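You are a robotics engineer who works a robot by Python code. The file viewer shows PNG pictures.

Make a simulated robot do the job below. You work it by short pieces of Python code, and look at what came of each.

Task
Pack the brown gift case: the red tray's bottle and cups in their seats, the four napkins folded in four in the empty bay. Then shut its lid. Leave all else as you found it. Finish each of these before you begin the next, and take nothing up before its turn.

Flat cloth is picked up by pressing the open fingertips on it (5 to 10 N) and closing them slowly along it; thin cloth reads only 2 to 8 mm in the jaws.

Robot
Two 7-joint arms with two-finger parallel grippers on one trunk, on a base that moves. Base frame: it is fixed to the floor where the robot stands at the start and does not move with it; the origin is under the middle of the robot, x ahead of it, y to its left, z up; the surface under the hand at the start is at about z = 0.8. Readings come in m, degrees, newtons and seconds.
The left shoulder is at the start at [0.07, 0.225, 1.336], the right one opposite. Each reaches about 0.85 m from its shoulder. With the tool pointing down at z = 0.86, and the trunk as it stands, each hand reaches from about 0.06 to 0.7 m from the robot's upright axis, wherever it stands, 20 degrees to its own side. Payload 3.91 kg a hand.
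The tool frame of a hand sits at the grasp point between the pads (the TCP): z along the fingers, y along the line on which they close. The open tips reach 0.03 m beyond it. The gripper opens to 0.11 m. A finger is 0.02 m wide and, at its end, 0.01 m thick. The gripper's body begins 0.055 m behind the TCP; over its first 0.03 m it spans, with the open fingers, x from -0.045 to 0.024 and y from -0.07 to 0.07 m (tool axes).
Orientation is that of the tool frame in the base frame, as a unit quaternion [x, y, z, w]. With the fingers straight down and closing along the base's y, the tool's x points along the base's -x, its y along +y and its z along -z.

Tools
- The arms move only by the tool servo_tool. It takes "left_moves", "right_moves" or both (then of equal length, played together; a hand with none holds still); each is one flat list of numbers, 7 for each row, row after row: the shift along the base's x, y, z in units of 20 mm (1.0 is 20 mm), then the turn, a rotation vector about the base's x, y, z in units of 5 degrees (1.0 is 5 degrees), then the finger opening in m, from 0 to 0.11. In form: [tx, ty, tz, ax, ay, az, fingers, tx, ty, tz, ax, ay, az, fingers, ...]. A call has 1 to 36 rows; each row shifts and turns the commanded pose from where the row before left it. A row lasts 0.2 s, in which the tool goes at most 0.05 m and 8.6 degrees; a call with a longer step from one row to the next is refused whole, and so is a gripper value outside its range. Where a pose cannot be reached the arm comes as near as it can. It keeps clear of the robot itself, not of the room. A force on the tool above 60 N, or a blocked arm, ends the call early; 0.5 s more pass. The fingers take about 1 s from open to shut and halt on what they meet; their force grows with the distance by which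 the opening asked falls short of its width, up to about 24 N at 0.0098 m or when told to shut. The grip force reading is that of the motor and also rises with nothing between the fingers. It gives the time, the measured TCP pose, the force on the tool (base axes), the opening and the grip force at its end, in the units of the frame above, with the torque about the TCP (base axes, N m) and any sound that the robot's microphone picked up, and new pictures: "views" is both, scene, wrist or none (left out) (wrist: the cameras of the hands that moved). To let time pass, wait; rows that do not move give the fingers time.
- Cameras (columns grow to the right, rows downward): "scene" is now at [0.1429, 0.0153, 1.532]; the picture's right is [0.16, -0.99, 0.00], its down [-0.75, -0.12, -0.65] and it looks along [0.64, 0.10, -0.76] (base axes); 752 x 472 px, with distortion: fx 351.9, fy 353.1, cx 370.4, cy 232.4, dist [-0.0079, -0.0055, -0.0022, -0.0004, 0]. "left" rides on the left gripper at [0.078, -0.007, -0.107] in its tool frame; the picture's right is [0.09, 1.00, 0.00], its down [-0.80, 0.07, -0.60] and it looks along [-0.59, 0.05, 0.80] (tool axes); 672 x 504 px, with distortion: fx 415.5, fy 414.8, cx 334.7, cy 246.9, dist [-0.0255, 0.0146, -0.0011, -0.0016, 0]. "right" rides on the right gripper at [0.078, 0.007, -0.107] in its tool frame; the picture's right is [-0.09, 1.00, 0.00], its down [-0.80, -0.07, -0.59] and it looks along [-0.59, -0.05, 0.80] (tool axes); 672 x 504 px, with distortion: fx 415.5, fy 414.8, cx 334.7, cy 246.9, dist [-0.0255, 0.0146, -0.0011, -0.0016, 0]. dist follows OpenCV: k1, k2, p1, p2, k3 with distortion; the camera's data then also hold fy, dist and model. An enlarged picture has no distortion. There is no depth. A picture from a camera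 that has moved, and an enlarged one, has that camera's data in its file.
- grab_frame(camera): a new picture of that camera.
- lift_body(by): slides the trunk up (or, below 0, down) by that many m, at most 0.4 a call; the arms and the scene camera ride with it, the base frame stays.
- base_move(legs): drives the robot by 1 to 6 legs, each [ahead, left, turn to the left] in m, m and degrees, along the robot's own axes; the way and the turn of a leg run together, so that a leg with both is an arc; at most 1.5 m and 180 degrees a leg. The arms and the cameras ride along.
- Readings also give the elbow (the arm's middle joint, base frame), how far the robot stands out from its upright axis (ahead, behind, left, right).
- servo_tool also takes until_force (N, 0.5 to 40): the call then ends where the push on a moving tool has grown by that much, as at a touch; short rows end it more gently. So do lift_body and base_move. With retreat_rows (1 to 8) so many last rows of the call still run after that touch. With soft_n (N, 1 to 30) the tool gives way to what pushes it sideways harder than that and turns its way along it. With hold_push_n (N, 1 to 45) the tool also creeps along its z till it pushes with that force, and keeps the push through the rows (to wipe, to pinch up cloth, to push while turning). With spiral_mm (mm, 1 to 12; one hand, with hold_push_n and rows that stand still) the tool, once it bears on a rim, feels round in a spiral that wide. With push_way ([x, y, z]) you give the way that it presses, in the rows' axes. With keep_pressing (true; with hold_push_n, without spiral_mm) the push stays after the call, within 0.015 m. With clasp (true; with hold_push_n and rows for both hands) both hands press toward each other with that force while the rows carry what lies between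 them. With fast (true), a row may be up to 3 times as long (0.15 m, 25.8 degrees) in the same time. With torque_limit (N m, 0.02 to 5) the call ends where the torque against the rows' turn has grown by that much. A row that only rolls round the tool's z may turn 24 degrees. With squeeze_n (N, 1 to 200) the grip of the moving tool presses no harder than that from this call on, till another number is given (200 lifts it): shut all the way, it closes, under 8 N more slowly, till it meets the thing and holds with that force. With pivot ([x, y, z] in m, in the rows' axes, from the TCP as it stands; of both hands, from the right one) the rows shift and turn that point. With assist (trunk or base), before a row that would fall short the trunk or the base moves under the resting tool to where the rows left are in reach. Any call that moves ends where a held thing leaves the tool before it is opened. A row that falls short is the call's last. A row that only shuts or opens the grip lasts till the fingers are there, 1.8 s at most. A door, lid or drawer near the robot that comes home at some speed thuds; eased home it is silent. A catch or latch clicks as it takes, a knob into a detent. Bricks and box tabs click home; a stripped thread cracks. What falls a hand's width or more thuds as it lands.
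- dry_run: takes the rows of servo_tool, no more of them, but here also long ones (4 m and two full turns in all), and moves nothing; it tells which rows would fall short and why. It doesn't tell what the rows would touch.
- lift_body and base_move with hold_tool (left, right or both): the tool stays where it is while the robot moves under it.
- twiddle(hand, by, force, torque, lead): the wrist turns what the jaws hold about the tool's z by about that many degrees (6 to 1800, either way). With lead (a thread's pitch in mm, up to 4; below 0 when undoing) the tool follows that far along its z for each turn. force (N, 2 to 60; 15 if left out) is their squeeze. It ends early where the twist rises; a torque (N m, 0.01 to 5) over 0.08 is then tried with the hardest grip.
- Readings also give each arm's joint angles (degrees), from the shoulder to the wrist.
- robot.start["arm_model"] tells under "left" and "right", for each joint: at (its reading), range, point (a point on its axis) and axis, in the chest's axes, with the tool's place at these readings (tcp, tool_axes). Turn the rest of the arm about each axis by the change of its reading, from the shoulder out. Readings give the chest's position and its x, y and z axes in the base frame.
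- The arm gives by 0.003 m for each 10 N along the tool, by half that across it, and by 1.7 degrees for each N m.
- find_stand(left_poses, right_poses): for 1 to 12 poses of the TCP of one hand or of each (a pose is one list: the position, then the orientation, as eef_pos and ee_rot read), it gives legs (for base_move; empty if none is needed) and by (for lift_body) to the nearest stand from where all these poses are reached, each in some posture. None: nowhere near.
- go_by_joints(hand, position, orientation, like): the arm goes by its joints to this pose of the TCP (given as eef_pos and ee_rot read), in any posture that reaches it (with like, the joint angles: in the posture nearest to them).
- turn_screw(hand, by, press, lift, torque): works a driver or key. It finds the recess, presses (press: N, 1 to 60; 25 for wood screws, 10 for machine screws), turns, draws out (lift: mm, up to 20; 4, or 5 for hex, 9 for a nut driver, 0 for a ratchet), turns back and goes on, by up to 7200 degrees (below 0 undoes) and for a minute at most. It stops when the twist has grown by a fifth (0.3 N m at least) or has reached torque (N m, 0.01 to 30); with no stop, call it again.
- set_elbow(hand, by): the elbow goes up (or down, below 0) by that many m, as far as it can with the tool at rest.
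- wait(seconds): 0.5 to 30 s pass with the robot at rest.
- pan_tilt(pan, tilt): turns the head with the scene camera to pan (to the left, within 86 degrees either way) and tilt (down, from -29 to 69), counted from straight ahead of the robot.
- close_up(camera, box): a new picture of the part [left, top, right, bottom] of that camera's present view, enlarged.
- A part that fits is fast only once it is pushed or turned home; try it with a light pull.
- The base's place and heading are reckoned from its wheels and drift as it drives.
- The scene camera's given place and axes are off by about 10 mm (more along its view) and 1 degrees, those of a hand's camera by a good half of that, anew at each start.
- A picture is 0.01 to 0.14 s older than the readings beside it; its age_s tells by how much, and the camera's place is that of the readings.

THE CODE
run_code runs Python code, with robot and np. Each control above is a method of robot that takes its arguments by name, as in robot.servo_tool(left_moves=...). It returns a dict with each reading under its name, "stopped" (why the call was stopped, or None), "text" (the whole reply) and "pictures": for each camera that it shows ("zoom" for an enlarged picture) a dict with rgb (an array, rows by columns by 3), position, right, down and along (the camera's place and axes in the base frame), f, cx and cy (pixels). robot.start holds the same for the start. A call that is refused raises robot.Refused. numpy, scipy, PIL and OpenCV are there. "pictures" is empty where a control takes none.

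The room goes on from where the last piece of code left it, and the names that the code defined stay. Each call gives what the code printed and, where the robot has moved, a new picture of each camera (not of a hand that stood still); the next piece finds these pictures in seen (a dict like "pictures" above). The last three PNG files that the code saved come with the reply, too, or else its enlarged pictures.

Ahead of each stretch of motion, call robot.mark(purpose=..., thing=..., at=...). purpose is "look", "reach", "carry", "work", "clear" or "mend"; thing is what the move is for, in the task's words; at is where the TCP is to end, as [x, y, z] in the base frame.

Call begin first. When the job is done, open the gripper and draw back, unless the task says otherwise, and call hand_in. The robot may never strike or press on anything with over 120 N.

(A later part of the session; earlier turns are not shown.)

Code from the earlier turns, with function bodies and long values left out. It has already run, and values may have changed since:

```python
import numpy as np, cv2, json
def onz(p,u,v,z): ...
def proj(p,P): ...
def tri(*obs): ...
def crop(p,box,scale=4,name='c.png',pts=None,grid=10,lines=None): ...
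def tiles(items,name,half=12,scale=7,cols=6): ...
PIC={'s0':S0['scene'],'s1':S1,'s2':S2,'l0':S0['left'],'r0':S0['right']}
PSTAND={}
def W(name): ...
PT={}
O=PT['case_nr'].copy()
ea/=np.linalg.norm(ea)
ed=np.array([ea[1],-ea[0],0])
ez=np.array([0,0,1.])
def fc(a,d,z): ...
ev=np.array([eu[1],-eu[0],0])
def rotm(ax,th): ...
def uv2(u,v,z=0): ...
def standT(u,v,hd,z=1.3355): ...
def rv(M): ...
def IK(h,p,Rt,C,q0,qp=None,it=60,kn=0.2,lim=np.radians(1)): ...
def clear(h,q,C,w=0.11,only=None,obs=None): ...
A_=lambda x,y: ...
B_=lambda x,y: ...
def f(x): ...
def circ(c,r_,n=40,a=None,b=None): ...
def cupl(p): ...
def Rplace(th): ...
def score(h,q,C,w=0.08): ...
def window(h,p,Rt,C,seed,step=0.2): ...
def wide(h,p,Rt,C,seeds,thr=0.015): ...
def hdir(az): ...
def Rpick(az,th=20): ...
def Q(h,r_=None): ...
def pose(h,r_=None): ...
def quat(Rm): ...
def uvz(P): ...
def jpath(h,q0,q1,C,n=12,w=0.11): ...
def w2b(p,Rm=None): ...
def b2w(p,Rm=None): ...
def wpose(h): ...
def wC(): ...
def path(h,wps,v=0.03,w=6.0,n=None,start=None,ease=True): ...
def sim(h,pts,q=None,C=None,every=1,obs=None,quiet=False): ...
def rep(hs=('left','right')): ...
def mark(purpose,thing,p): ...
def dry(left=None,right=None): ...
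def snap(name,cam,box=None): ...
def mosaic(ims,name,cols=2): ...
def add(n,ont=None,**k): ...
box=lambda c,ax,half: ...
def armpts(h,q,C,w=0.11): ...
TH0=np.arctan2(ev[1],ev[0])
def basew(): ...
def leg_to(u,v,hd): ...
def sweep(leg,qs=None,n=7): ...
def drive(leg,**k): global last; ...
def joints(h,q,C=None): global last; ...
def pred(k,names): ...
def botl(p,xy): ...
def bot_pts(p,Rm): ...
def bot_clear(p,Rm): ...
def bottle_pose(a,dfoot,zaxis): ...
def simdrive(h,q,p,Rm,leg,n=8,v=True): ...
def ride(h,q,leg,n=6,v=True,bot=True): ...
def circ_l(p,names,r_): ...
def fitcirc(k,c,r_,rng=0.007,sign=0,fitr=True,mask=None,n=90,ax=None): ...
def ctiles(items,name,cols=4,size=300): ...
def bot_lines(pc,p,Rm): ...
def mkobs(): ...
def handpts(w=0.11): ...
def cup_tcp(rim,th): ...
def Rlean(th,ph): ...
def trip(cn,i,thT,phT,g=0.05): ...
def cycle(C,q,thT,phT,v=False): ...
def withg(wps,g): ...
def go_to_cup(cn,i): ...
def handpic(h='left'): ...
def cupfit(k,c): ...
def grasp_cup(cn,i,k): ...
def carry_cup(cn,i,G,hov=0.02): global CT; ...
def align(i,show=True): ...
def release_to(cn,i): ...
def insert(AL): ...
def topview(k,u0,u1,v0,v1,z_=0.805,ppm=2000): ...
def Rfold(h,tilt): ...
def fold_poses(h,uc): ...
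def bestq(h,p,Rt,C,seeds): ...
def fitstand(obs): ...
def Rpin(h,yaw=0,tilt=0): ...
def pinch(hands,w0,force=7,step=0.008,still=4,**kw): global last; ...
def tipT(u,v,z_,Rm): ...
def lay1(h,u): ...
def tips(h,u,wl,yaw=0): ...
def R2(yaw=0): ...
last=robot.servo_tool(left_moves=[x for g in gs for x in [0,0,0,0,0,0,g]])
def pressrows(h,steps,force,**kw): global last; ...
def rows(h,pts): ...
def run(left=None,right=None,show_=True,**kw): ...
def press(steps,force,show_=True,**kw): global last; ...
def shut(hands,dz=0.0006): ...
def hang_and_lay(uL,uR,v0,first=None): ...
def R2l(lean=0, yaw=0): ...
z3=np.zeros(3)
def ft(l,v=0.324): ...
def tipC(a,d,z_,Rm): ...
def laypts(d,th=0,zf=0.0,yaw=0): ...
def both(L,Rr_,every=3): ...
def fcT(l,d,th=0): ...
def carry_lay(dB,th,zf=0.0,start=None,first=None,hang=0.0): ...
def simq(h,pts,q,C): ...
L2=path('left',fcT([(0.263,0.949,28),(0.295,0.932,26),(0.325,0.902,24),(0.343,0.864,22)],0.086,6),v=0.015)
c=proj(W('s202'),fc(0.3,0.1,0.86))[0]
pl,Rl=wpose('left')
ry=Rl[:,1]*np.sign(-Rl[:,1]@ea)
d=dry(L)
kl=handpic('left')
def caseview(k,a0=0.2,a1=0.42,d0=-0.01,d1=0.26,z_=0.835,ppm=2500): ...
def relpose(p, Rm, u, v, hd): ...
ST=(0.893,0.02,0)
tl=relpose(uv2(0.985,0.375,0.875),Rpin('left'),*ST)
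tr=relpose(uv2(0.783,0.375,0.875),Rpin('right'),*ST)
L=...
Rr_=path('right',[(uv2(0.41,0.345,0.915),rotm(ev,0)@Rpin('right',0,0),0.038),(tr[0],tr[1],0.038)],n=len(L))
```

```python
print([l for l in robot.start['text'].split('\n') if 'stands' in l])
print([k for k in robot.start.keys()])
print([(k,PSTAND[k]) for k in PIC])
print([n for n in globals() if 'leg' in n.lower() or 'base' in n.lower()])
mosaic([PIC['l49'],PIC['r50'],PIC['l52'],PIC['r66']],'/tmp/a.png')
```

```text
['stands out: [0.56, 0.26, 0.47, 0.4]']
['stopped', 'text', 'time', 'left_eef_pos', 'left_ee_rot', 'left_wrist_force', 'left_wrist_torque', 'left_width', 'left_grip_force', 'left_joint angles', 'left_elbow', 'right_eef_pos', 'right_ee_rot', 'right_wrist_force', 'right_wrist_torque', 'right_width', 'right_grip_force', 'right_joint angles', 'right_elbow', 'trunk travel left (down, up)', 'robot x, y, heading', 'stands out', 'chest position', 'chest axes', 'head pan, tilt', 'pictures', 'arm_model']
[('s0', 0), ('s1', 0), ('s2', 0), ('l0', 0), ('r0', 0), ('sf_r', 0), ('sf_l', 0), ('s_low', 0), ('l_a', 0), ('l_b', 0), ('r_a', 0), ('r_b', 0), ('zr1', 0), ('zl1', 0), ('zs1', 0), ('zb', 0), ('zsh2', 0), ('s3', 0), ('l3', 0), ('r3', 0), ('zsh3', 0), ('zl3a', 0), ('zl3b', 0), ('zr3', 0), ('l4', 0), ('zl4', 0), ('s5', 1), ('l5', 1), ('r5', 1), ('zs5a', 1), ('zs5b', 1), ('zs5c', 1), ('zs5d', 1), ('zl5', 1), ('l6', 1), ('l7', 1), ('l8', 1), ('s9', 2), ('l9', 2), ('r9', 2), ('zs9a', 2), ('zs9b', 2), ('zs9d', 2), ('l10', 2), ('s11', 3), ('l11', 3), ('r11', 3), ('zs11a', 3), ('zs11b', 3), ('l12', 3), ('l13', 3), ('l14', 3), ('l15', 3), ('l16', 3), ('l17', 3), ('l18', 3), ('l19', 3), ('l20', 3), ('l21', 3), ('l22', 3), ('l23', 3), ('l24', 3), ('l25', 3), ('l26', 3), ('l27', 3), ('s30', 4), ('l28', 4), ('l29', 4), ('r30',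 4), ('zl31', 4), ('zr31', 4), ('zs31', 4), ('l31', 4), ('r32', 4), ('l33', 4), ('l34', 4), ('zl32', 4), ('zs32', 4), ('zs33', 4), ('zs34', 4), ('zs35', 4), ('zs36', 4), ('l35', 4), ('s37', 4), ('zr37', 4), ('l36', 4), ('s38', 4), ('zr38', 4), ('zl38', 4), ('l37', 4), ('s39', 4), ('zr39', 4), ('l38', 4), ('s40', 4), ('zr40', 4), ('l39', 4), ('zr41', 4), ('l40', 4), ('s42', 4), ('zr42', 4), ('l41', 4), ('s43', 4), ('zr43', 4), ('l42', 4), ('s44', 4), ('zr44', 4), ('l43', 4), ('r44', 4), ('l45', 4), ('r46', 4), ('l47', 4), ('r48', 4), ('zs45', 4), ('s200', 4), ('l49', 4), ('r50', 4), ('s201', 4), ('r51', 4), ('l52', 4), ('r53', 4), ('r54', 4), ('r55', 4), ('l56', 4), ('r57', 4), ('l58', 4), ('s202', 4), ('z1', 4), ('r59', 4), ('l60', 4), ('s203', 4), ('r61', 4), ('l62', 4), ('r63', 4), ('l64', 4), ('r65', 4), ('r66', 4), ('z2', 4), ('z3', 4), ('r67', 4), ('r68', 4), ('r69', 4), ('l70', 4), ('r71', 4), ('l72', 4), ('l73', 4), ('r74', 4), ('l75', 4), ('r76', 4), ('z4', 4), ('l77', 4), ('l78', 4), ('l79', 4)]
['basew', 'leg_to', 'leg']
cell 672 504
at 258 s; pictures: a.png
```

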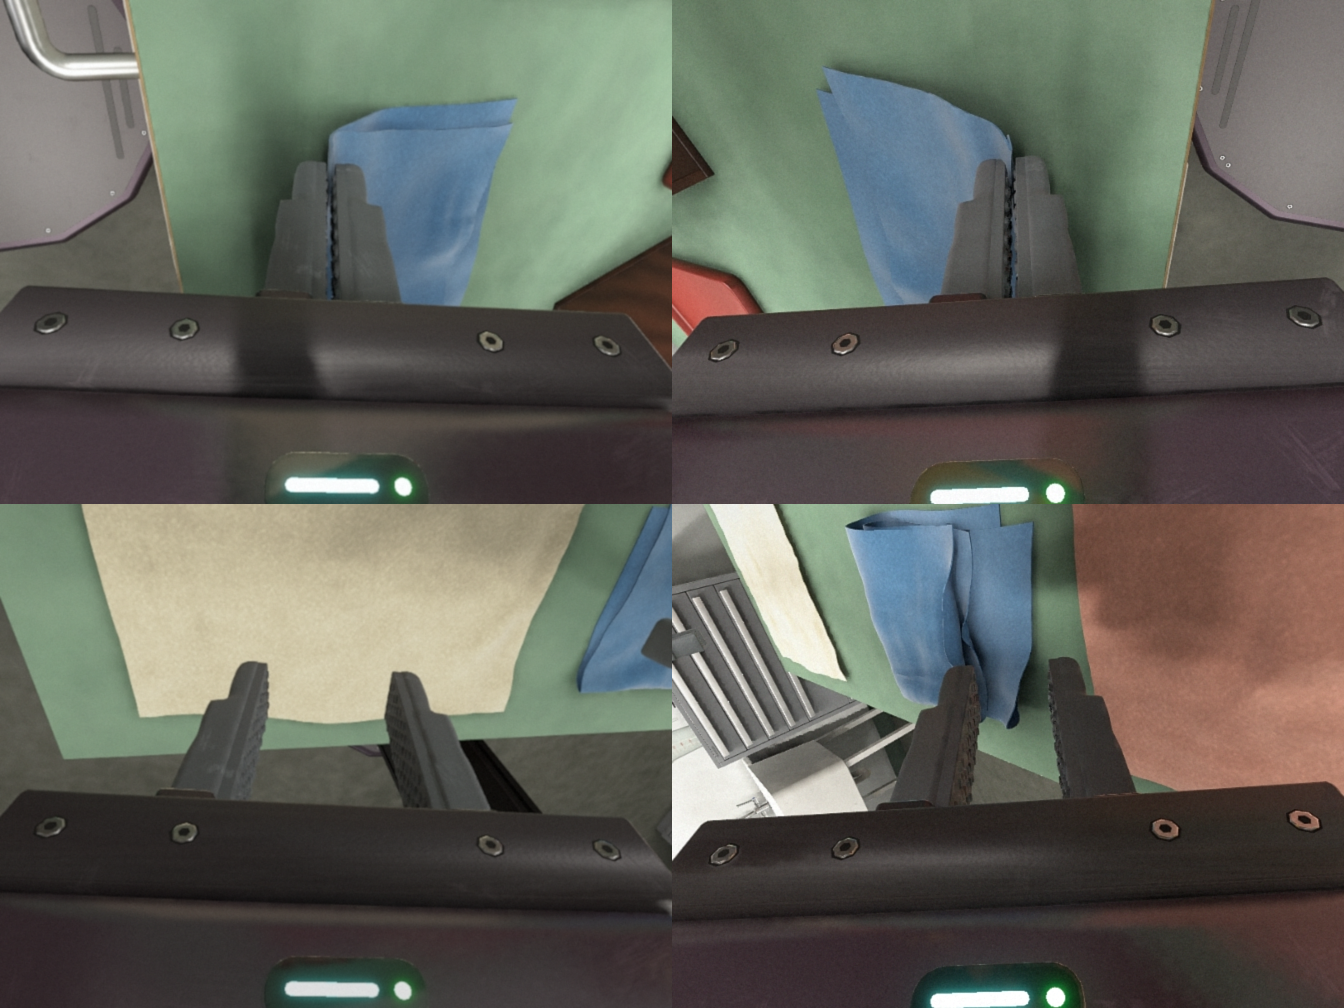

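```python
pb,t=basew();fw=np.array([np.cos(t),np.sin(t),0]);lf=np.array([-np.sin(t),np.cos(t),0])
def brel(P): return np.array([(P-pb)@fw,(P-pb)@lf,P[2]]).round(3)
for z_ in (0.15,0.2,0.25,0.3):
    print(z_,[brel(onz(W('l49'),x,y,z_))[:2] for x,y in [(0,248),(62,240),(128,198),(152,155)]],[brel(onz(W('r50'),x,y,z_))[:2] for x,y in [(671,228),(600,218),(543,175),(523,140)]])
for k,(x,y) in [('r65',(37,196)),('r66',(66,261)),('r66',(190,192))]:
    print(k,uvz(onz(W(k),x,y,0.1)),uvz(onz(W(k),x,y,0.9)))
X,r_=tri((W('r65'),37,196),(W('r66'),66,261));print(uvz(X),r_)
mosaic([PIC[k] for k in ('s0','s_low','l0','r0','sf_l','l5')],'/tmp/a.png')
```

```text
0.15 [array([-0.053, -0.314]), array([ 0.045, -0.315]), array([ 0.173, -0.239]), array([ 0.227, -0.154])] [array([-0.069,  0.309]), array([0.043, 0.314]), array([0.16 , 0.243]), array([0.209, 0.179])]
0.2 [array([-0.038, -0.282]), array([ 0.053, -0.283]), array([ 0.173, -0.212]), array([ 0.224, -0.132])] [array([-0.052,  0.28 ]), array([0.053, 0.284]), array([0.163, 0.218]), array([0.208, 0.158])]
0.25 [array([-0.023, -0.249]), array([ 0.062, -0.25 ]), array([ 0.174, -0.184]), array([ 0.221, -0.11 ])] [array([-0.035,  0.251]), array([0.063, 0.255]), array([0.165, 0.193]), array([0.207, 0.137])]
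0.3 [array([-0.008, -0.217]), array([ 0.071, -0.218]), array([ 0.174, -0.157]), array([ 0.219, -0.088])] [array([-0.018,  0.222]), array([0.072, 0.225]), array([0.167, 0.168]), array([0.207, 0.116])]
r65 [-33.482  13.311   0.1  ] [-0.225  0.639  0.9  ]
r66 [ 31.066 -10.715   0.1  ] [ 2.34  -0.358  0.9  ]
r66 [ 2.822 -0.471  0.1  ] [0.46  0.324 0.9  ]
[ 1.41  -0.003  0.933] [0.0193, 0.0193]
cell 752 504
at 258 s; pictures: a.png
```

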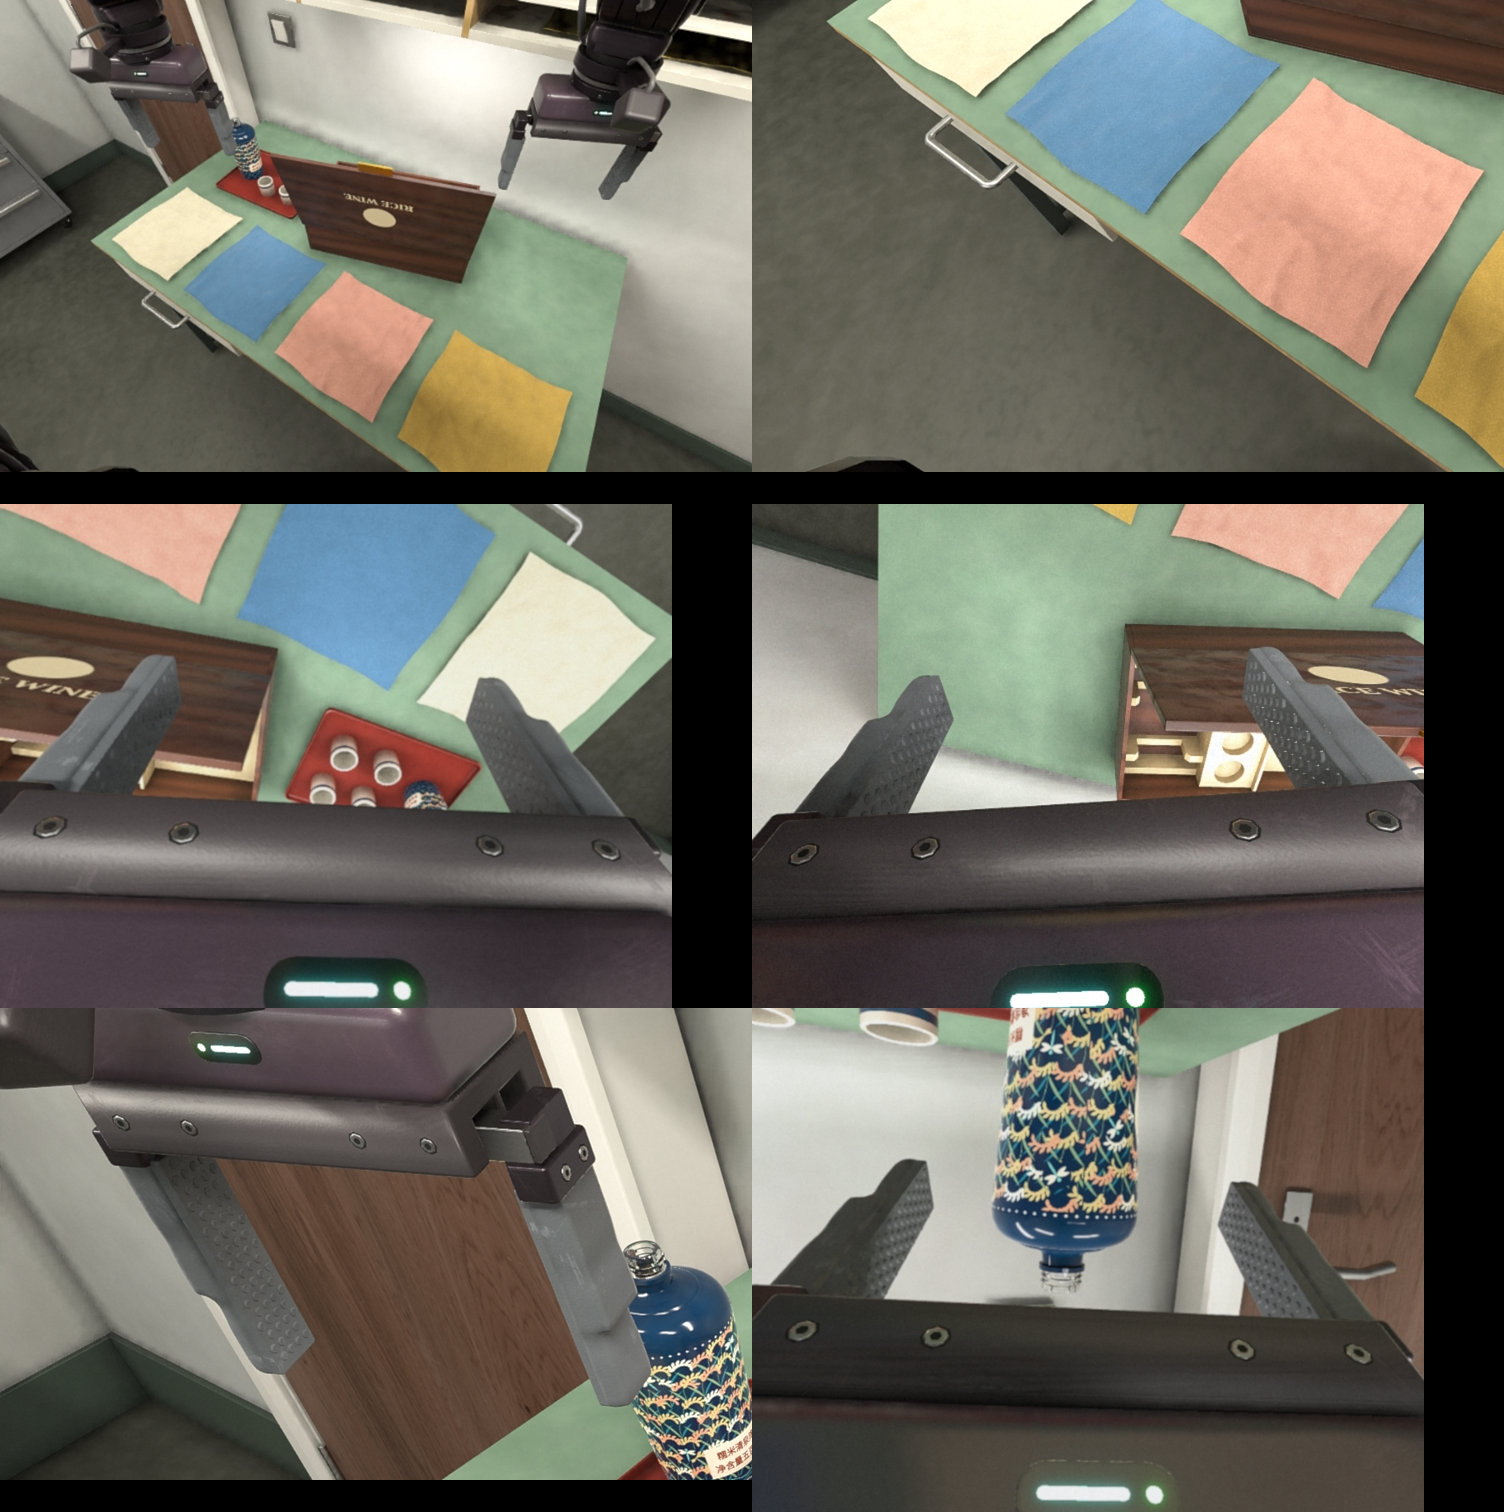

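```python
for x,y in [(311,235),(323,222),(300,228)]: print('leg',uvz(onz(W('s_low'),x,y,0.0)))
print('chest',uvz(onz(W('s0'),69,224,0.0)),uvz(onz(W('s0'),0,262,0.08)))
crop(PIC['s_low'],(200,120,400,270),5,'/tmp/a.png');
```

```text
leg [1.017 0.253 0.   ]
leg [1.018 0.29  0.   ]
leg [ 1.053  0.251 -0.   ]
chest [2.382 0.332 0.   ] [ 2.313 -0.027  0.08 ]
at 258 s; pictures: a.png
```

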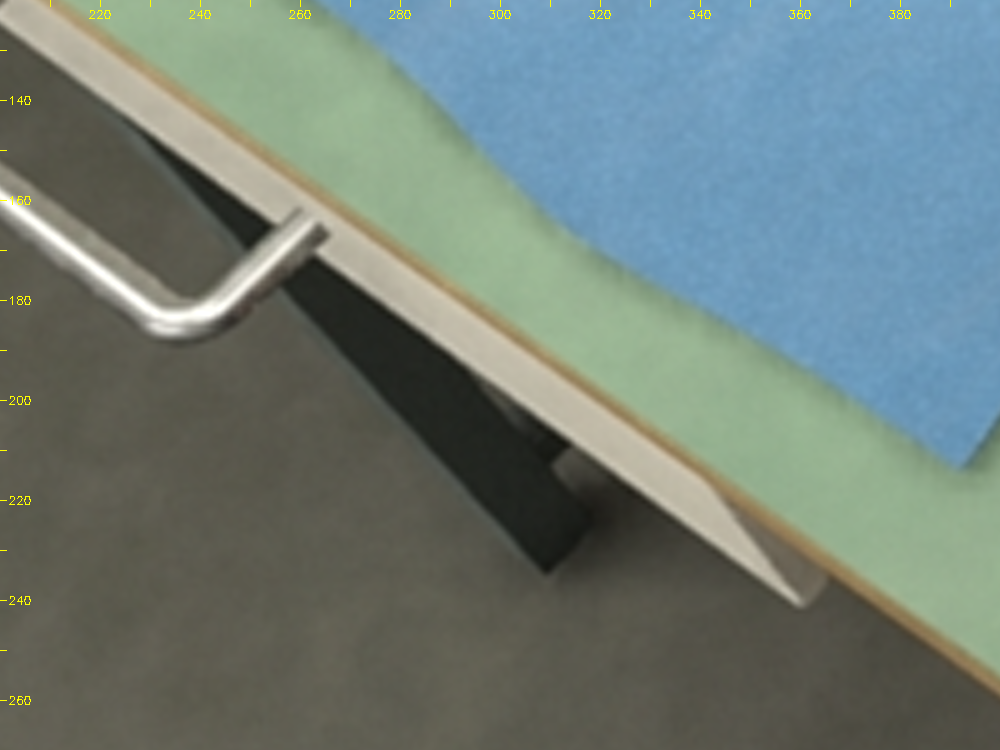

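```python
qR0=np.radians([35,-9,-85,54,-61,-50,-45]);qRp=np.radians([58,18,-137,103,-24,-65,64]);qLp=np.radians([51,33,-135,107,5,-66,33])
def teststand(uc,st_,zc=1.42):
    C=standT(*st_,zc);o=[]
    for h,u,q0 in (('left',uc+0.1,qLp),('right',uc-0.1,qRp)):
        pts=[(uv2(u,0.375,0.835),Rpin(h),0.04)]+tips(h,u,[(0.375,0.87,10),(0.40,0.925,20),(0.44,0.925,25),(0.365,0.876,25),(0.275,0.819,25)])
        q,e=IK(h,pts[0][0],pts[0][1],C,q0,it=80)
        print('  f1',h,simq(h,path(h,pts[1:],start=pts[0]),q,C)[1:])
    pts=ft([(uc+0.11,0.803,1.5),(uc+0.055,0.862,-14),(uc-0.012,0.876,-36),(uc-0.10,0.826,-50)])
    q,e=IK('right',pts[0][0],pts[0][1],C,qR0,it=80);print('  f2',round(e,3),np.degrees(q).round(),simq('right',path('right',pts[1:],start=pts[0]),q,C)[1:])
    pts=ft([(uc-0.02,0.803,1.5),(uc,0.945,42)]);q,e=IK('left',pts[0][0],pts[0][1],C,np.radians([55,8,-114,79,-53,-28,-19]),it=80);print('  pick',round(e,3),np.degrees(q).round(),clear('left',q,C,0.04,'arm')[0])
for st_ in [(0.885,-0.045,0),(0.86,-0.035,6),(0.83,-0.02,10)]:
    print(st_,round(np.hypot(0.99-st_[0],0.24-st_[1]),3));teststand(0.884,st_)
```

```text
(0.885, -0.045, 0) 0.304
  f1 left (np.float64(0.0), (0.128, 'table', 'flange'), (0.012, 'table', 'hand'), array([  47,   24, -118,   72,  -61,  -60,   32]), array([ 54,  38, -87, 102, -11, -31,  49]))
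  f1 right (np.float64(0.0), (0.128, 'table', 'flange'), (0.012, 'table', 'hand'), array([  62,   19, -134,   74,  -52,  -57,   56]), array([  76,   30, -116,  102,  -23,  -15,   65]))
  f2 0.0 [ 41. -13. -82.  39. -59. -43. -54.] (np.float64(0.0), (0.09, 'table', 'flange'), (0.009, 'table', 'hand'), array([ 26,  -9, -81,  47, -63, -43, -83]), array([ 41,  44, -68,  90, -40,  20, -47]))
  pick 0.0 [  58.    3. -113.   65.  -53.  -19.  -28.] (0.127, 'table', 'flange')
(0.86, -0.035, 6) 0.304
  f1 left (np.float64(0.0), (0.128, 'table', 'flange'), (0.012, 'table', 'hand'), array([  48,   21, -119,   70,  -60,  -58,   25]), array([ 55,  37, -88, 102,  -8, -31,  43]))
  f1 right (np.float64(0.0), (0.128, 'table', 'flange'), (0.012, 'table', 'hand'), array([  59,   24, -132,   80,  -54,  -61,   61]), array([  75,   33, -115,  105,  -27,  -19,   72]))
  f2 0.0 [ 40. -10. -79.  42. -59. -45. -48.] (np.float64(0.0), (0.09, 'table', 'flange'), (0.009, 'table', 'hand'), array([ 20,  -6, -79,  50, -63, -45, -77]), array([ 40,  49, -69,  95, -31,  18, -42]))
  pick 0.0 [  58.    1. -114.   66.  -53.  -19.  -31.] (0.127, 'table', 'flange')
(0.83, -0.02, 10) 0.305
  f1 left (np.float64(0.0), (0.128, 'table', 'flange'), (0.012, 'table', 'hand'), array([  48,   22, -120,   72,  -58,  -55,   17]), array([ 56,  39, -90, 103,  -3, -30,  40]))
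  f1 right (np.float64(0.0), (0.125, 'lid', 'upper'), (0.012, 'table', 'hand'), array([  55,   22, -128,   83,  -59,  -65,   65]), array([  71,   33, -112,  106,  -35,  -23,   79]))
  f2 0.0 [ 39. -11. -78.  42. -59. -46. -45.] (np.float64(0.0), (0.09, 'table', 'flange'), (0.009, 'table', 'hand'), array([ 17,  -7, -78,  49, -62, -47, -73]), array([ 39,  51, -71,  99, -23,  15, -39]))
  pick 0.0 [  58.    3. -116.   69.  -53.  -20.  -33.] (0.127, 'table', 'flange')
at 258 s; pictures: none, as the robot has not moved
```

```python
leg=leg_to(0.85,-0.03,6);print(leg);sweep(leg,n=9)
```

```text
[-0.04228269451054111, 0.2776411470514169, 8.30730249438131]
[0.574 0.021] -2 [('l', (0.028, 'wl', 'hand')), ('r', (0.108, 'table', 'hand'))]
[0.609 0.017] -1 [('l', (0.044, 'wl', 'hand')), ('r', (0.108, 'table', 'hand'))]
[0.644 0.012] 0 [('l', (0.062, 'wl', 'hand')), ('r', (0.108, 'table', 'hand'))]
[0.678 0.007] 1 [('l', (0.098, 'wl', 'hand')), ('r', (0.108, 'table', 'hand'))]
[0.713 0.001] 2 [('l', (0.119, 'shelf', 'wrist')), ('r', (0.108, 'table', 'hand'))]
[ 0.747 -0.006] 3 [('l', (0.125, 'shelf', 'wrist')), ('r', (0.108, 'table', 'hand'))]
[ 0.782 -0.013] 4 [('l', (0.13, 'shelf', 'wrist')), ('r', (0.108, 'table', 'hand'))]
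[ 0.816 -0.021] 5 [('l', (0.134, 'table', 'hand')), ('r', (0.107, 'lid', 'wrist'))]
[ 0.85 -0.03] 6 [('l', (0.134, 'table', 'hand')), ('r', (0.108, 'table', 'hand'))]
at 258 s; pictures: none, as the robot has not moved
```

```python
mark('reach','cream napkin',uv2(0.985,0.375,0.865))
drive(leg);rep(['left','right'])
snap('s50','scene');p=W('s50')
its=[(n,p,*proj(p,PT[n])[0]) for n in ('case_nl','case_flt','case_frt','cream_fr','cream_nl','cream_nr','pink_fl','pink_fr','lid_lt','lid_rt','tab_fr')]
print([(n,round(u,1),round(v,1)) for n,_,u,v in its])
tiles(its,'/tmp/a.png',half=12,scale=9,cols=6)
```

```text
stand 5 [ 0.858 -0.032] 5.7 None
t 261.0 stopped None chest z 1.421
left uvz [0.891 0.539 0.972] case [0.7455 0.1225 0.9722] F [-1.3, -2.0, -1.5] T [0.29, -0.16, 0.03] w 0.029 gf 0.1 
   q [74.1, 14.6, -106.7, 67.1, -39.5, -4.0, -19.5] elb [1.171 0.289 1.335] [(0.144, 'shelf', 'wrist'), (0.256, 'table', 'flange')]
right uvz [0.657 0.29  0.941] case [ 0.5873 -0.1804  0.9413] F [-0.9, 0.4, -0.7] T [0.04, -0.14, -0.06] w 0.0441 gf 0.0 
   q [17.1, 72.2, -58.5, 111.9, -47.5, -6.3, 19.1] elb [0.364 0.129 1.321] [(0.113, 'lid', 'wrist'), (0.22, 'tab', 'wrist')]
[('case_nl', np.float64(530.6), np.float64(242.3)), ('case_flt', np.float64(511.1), np.float64(140.5)), ('case_frt', np.float64(653.1), np.float64(119.1)), ('cream_fr', np.float64(439.2), np.float64(240.0)), ('cream_nl', np.float64(324.2), np.float64(328.9)), ('cream_nr', np.float64(435.0), np.float64(342.1)), ('pink_fl', np.float64(580.6), np.float64(250.1)), ('pink_fr', np.float64(684.2), np.float64(259.9)), ('lid_lt', np.float64(627.2), np.float64(179.3)), ('lid_rt', np.float64(840.4), np.float64(145.0)), ('tab_fr', np.float64(759.6), np.float64(140.7))]
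at 261 s; pictures: scene, right, left, a.png
```

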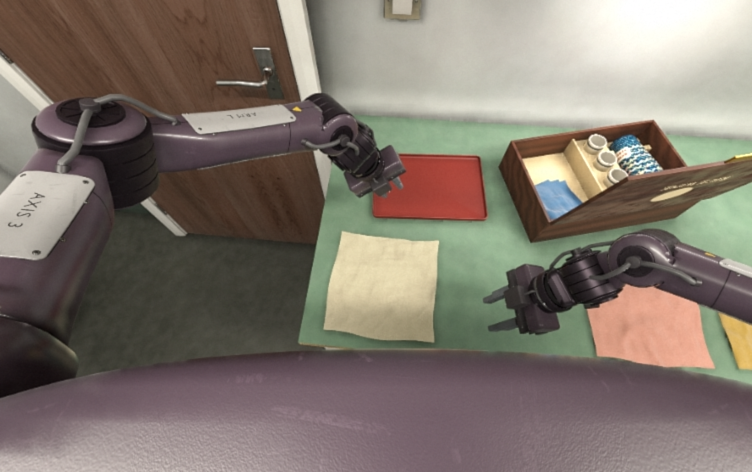

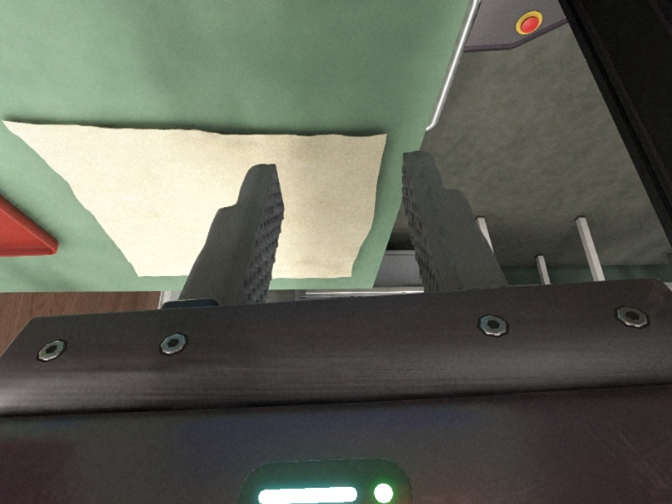

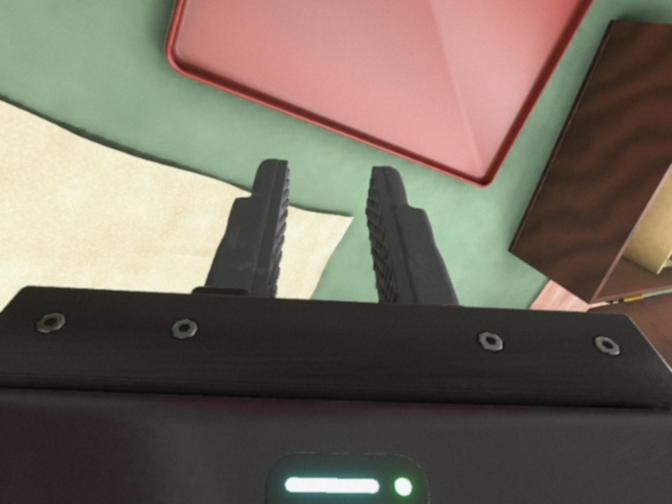

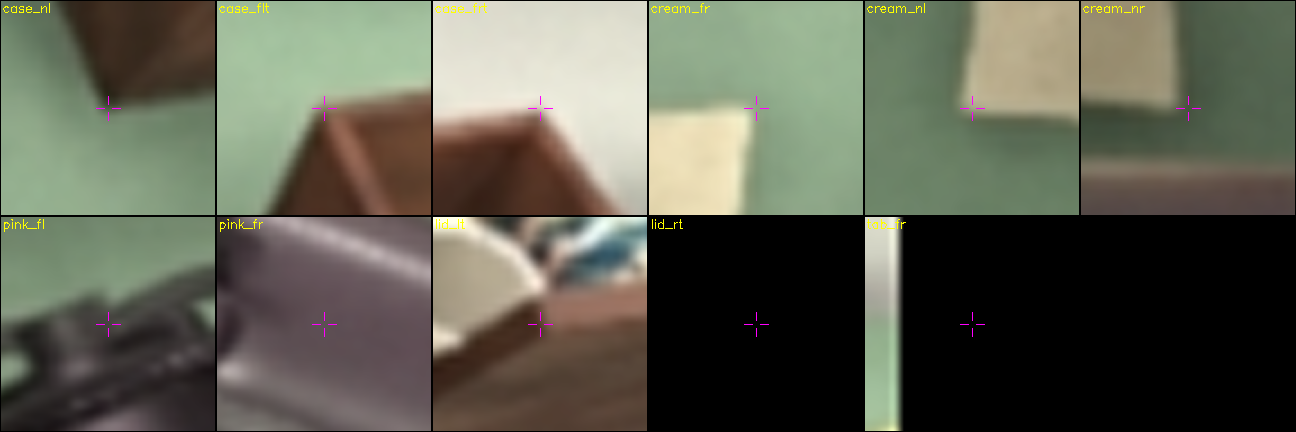

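```python
fitstand([('case_nl','s50',530.3,242.4),('case_flt','s50',510.7,140.5),('case_frt','s50',653.2,119.8),('cream_fr','s50',438.7,239.9),('cream_nl','s50',323.2,329.3),('cream_nr','s50',433.7,342.0)])
snap('z1','scene',[300,220,460,355]);snap('z2','scene',[500,125,640,235])
mosaic([topview('z1',0.73,1.04,0.22,0.53,ppm=2400),PIC['z2']],'/tmp/a.png')
```

```text
stand shift [-1.2  -2.89  0.18] res [-0.8  0.6  0.5  0.6 -0.1 -0.7 -0.3  0.5  0.1 -1.8  0.6  0.2]
cell 752 744
at 261 s; pictures: a.png
```

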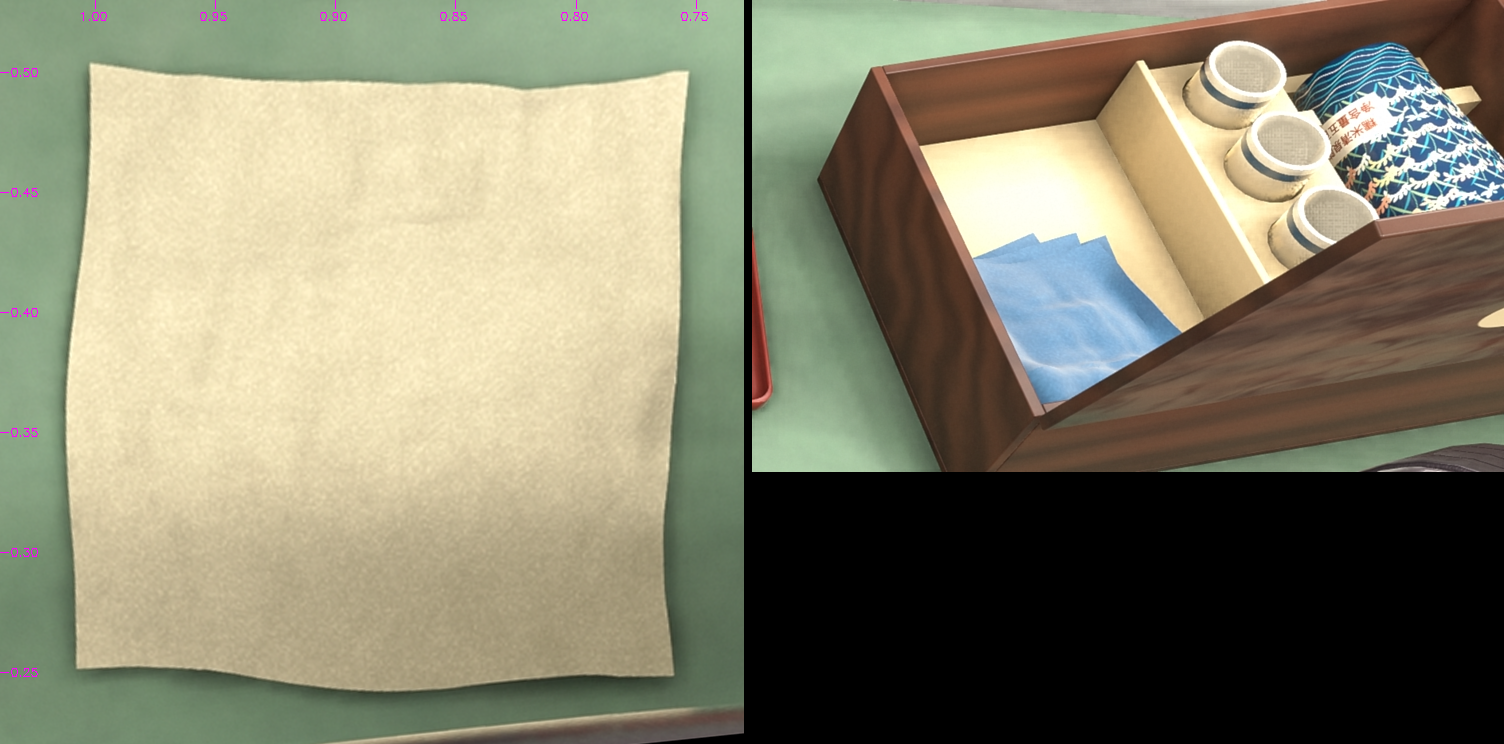

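```python
uL,uR,vL,vR=0.986,0.784,0.377,0.3725
L=path('left',[(uv2(0.955,0.44,0.93),R2l(8,60),0.038),(uv2(uL,vL+0.004,0.872),Rpin('left',-1),0.04),(uv2(uL,vL,0.839),Rpin('left',-1),0.04)],v=0.03,w=7)
Rr_=path('right',[(uv2(0.745,0.35,0.91),Rpin('right',-1),0.04),(uv2(uR-0.003,vR,0.872),Rpin('right',-1),0.04),(uv2(uR,vR,0.839),Rpin('right',-1),0.04)],n=len(L))
print(len(L),both(L,Rr_,0));d=dry(L,Rr_);print(d);print(simq('left',L,Q('left'),wC())[1:],simq('right',Rr_,Q('right'),wC())[1:])
assert d.startswith('every')
mark('reach','cream napkin',L[-1][0])
run(L,Rr_)
kl=handpic('left');kr=handpic('right');print(kl,kr)
mosaic([topview(kl,0.73,1.05,0.22,0.53,ppm=2000),topview(kr,0.72,1.04,0.22,0.53,ppm=2000)],'/tmp/a.png')
```

```text
13 0.11004950289647111
every row is in reach
(np.float64(0.0), (0.134, 'table', 'flange'), (0.005, 'table', 'hand'), array([  55,   15, -106,   67,  -61,  -23,  -17]), array([ 74,  23, -99,  79, -41,  -5,  42])) (np.float64(0.0), (0.104, 'lid', 'wrist'), (0.005, 'table', 'hand'), array([ 19,  26, -71,  74, -76, -43,  21]), array([ 36,  70, -58, 111, -50,  -9,  48]))
t 264.8 stopped None chest z 1.4204
left uvz [0.986 0.378 0.839] case [ 0.8803 -0.0068  0.8386] F [0.5, -1.0, 0.3] T [0.19, 0.09, -0.13] w 0.0403 gf 0.1 
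   q [55.1, 20.2, -100.7, 69.8, -56.6, -22.6, 38.8] elb [1.192 0.239 1.253] [(0.135, 'table', 'flange'), (0.279, 'shelf', 'wrist')]
right uvz [0.783 0.373 0.839] case [ 0.6866 -0.0664  0.8391] F [0.1, -0.4, 1.8] T [-0.17, 0.05, 0.04] w 0.0409 gf 0.0 
   q [34.4, 26.6, -70.4, 75.6, -62.4, -42.4, 35.9] elb [0.535 0.233 1.196] [(0.135, 'table', 'flange'), (0.148, 'lid', 'fore')]
  >> left joints allow a turn about the tool's z of: [240.0, -280.0]
  >> right joints allow a turn about the tool's z of: [270.0, -250.0]
   err mm [ 0.9 -0.5 -0.4] deg [ 0.2  0.3 -0.2]
   err mm [ 0.2 -0.9  0.1] deg [ 0.2 -0.  -0. ]
l80 r81
cell 640 620
at 265 s; pictures: scene, right, left, a.png
```

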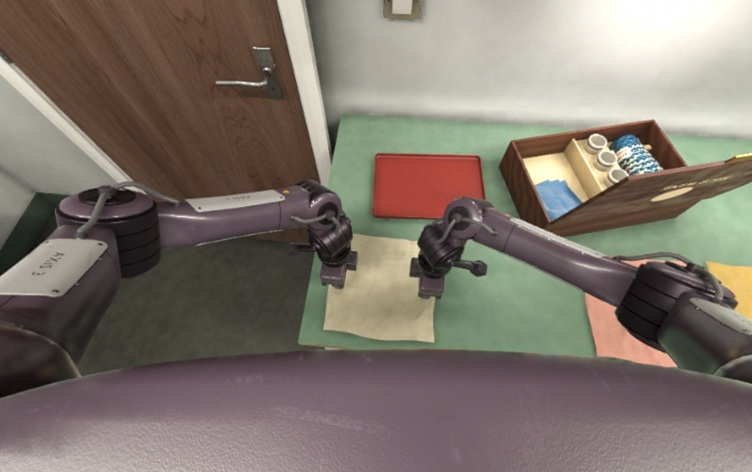

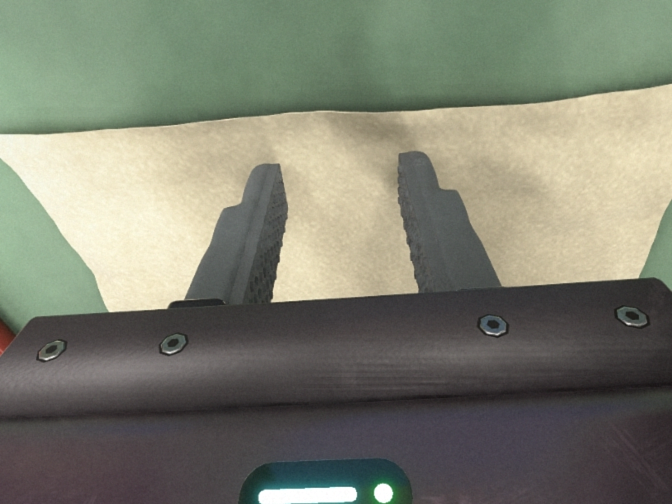

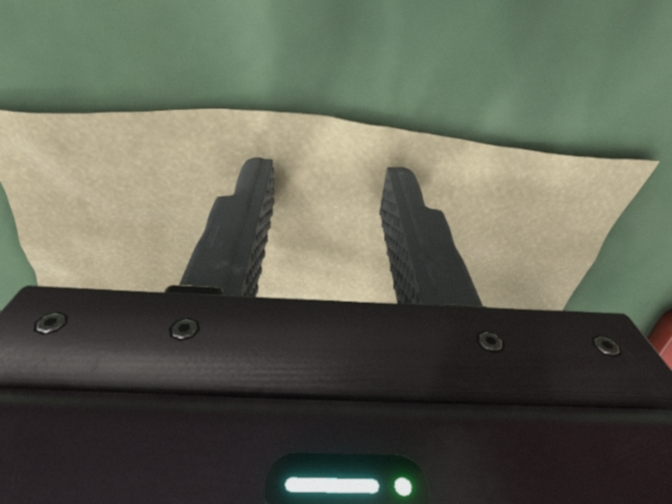

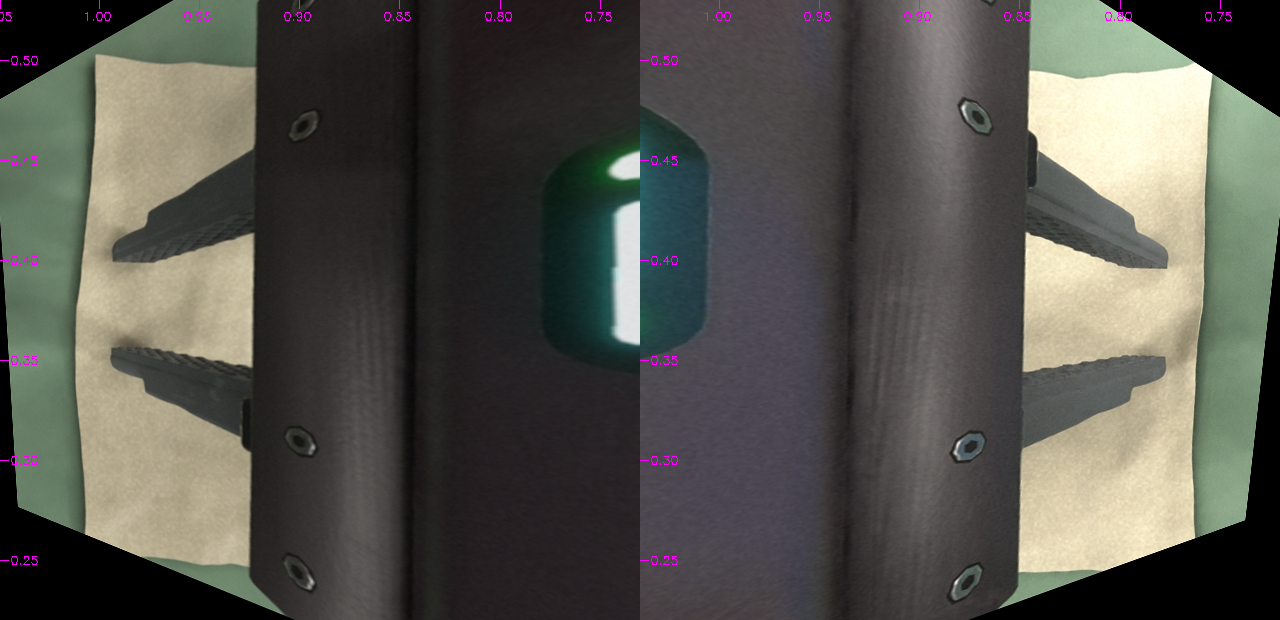

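```python
mark('work','cream napkin',uv2(uL,vL,0.832))
st=[(z3,0.04)]*4+[(z3,float(g)) for g in np.linspace(0.035,0.014,5)]+[(z3,0.014)]
press({'left':st,'right':st},7)
kl=handpic('left');kr=handpic('right');print(kl,kr)
mosaic([topview(kl,0.90,1.05,0.22,0.53,ppm=2400),topview(kr,0.72,0.87,0.22,0.53,ppm=2400)],'/tmp/a.png')
```

```text
t 268.5 stopped None chest z 1.4205
left uvz [0.985 0.378 0.832] case [ 0.8791 -0.0071  0.8319] F [1.0, -0.9, 6.4] T [0.25, 0.15, -0.17] w 0.0136 gf 0.1 
   q [54.4, 19.5, -100.9, 68.2, -55.3, -22.8, 38.0] elb [1.188 0.237 1.249] [(0.128, 'table', 'flange'), (0.285, 'shelf', 'wrist')]
right uvz [0.784 0.373 0.831] case [ 0.6872 -0.0664  0.831 ] F [-1.4, -0.9, 7.8] T [0.01, -0.02, -0.05] w 0.0129 gf 2.2 
   q [34.4, 25.6, -71.0, 73.3, -61.0, -42.3, 34.6] elb [0.541 0.233 1.194] [(0.127, 'table', 'flange'), (0.151, 'lid', 'fore')]
  >> left_mean force: [0.37, -0.72, 5.49]
  >> right_mean force: [-0.56, -0.96, 4.28]
  >> left joints allow a turn about the tool's z of: [240.0, -280.0]
  >> right joints allow a turn about the tool's z of: [270.0, -250.0]
l82 r83
cell 360 744
at 269 s; pictures: scene, right, left, a.png
```

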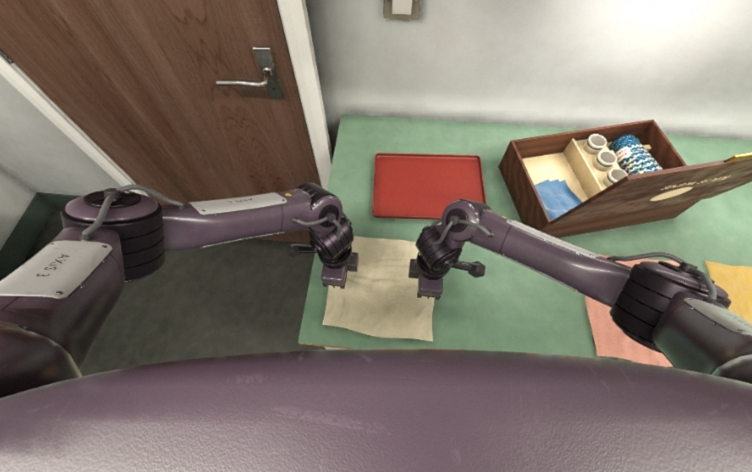

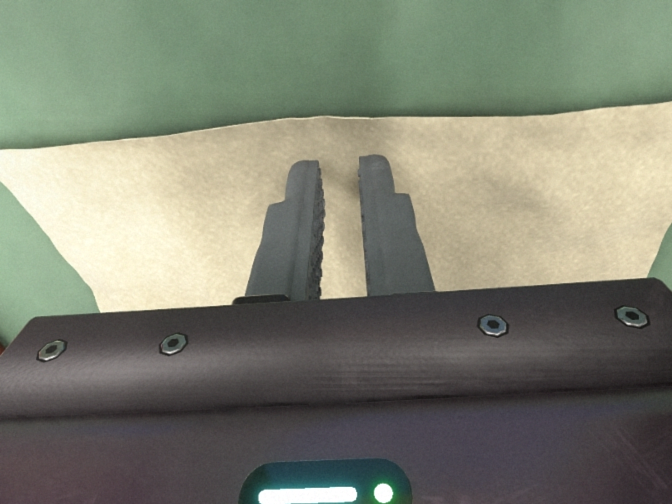

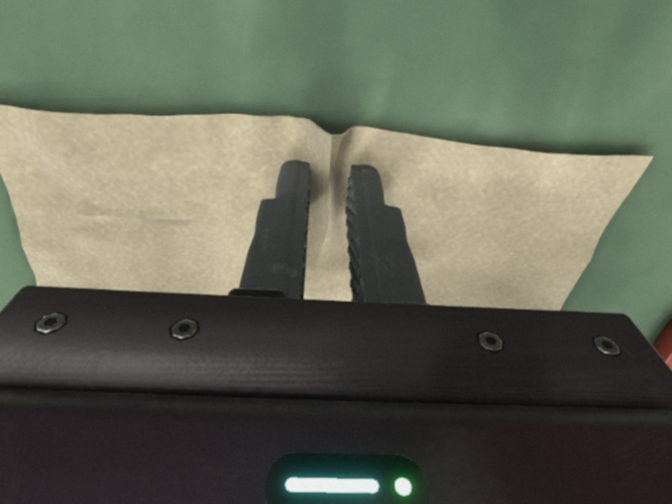

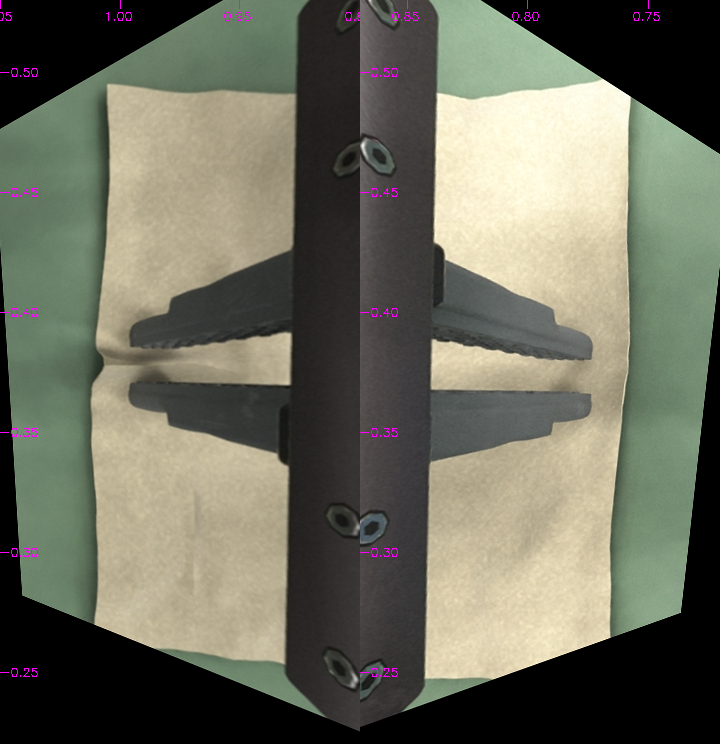

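```python
pl,Rl=wpose('left');pr,Rr=wpose('right')
mark('mend','cream napkin',pr)
L=[(pl+0.0006*ez,Rl,0.014)]+[(pl+0.0006*ez,Rl,0.0)]*4
Rr_=[(pr+0.004*ez,Rr,0.014),(pr+0.005*ez,Rr,0.028),(pr+0.005*ez,Rr,0.042),(pr+0.004*ez,Rr,0.042),(pr+0.002*ez,Rr,0.042)]
run(L,Rr_)
st=[(z3,0.042)]*5+[(z3,float(g)) for g in np.linspace(0.038,0.014,7)]+[(z3,0.014)]
press({'right':st},8)
kl=handpic('left');kr=handpic('right');print(kl,kr)
mosaic([topview(kl,0.90,1.05,0.22,0.53,ppm=2400),topview(kr,0.72,0.87,0.22,0.53,ppm=2400)],'/tmp/a.png')
```

```text
t 270.2 stopped None chest z 1.4204
left uvz [0.985 0.379 0.832] case [ 0.8794 -0.0064  0.832 ] F [0.9, 0.2, 1.7] T [0.12, 0.05, -0.13] w 0.0018 gf 23.9 
   q [54.5, 19.5, -100.7, 68.1, -55.8, -22.5, 37.9] elb [1.188 0.237 1.249] [(0.129, 'table', 'flange'), (0.283, 'shelf', 'wrist')]
right uvz [0.783 0.373 0.833] case [ 0.6867 -0.0665  0.833 ] F [-0.4, 0.5, 0.4] T [-0.09, -0.01, 0.01] w 0.042 gf 0.1 
   q [34.3, 25.8, -70.8, 73.9, -61.7, -42.4, 35.0] elb [0.539 0.232 1.194] [(0.129, 'table', 'flange'), (0.15, 'lid', 'fore')]
  >> left joints allow a turn about the tool's z of: [240.0, -280.0]
  >> right joints allow a turn about the tool's z of: [270.0, -250.0]
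   err mm [ 0.7  0.3 -0.5] deg [ 0.2  0.4 -0.1]
   err mm [-0.1 -0.5  0. ] deg [-0.   0.3 -0. ]
t 274.6 stopped None chest z 1.4204
right uvz [0.784 0.373 0.831] case [ 0.6876 -0.0664  0.8311] F [-1.0, -0.1, 7.5] T [-0.09, -0.1, 0.09] w 0.0147 gf 2.5 
   q [34.1, 25.8, -70.8, 73.7, -60.7, -42.1, 34.3] elb [0.539 0.232 1.194] [(0.127, 'table', 'flange'), (0.151, 'lid', 'fore')]
  >> left_mean force: [0.89, -0.15, 1.81]
  >> right_mean force: [-1.22, -0.85, 7.59]
  >> right joints allow a turn about the tool's z of: [270.0, -250.0]
l84 r85
cell 360 744
at 275 s; pictures: scene, left, a.png
```

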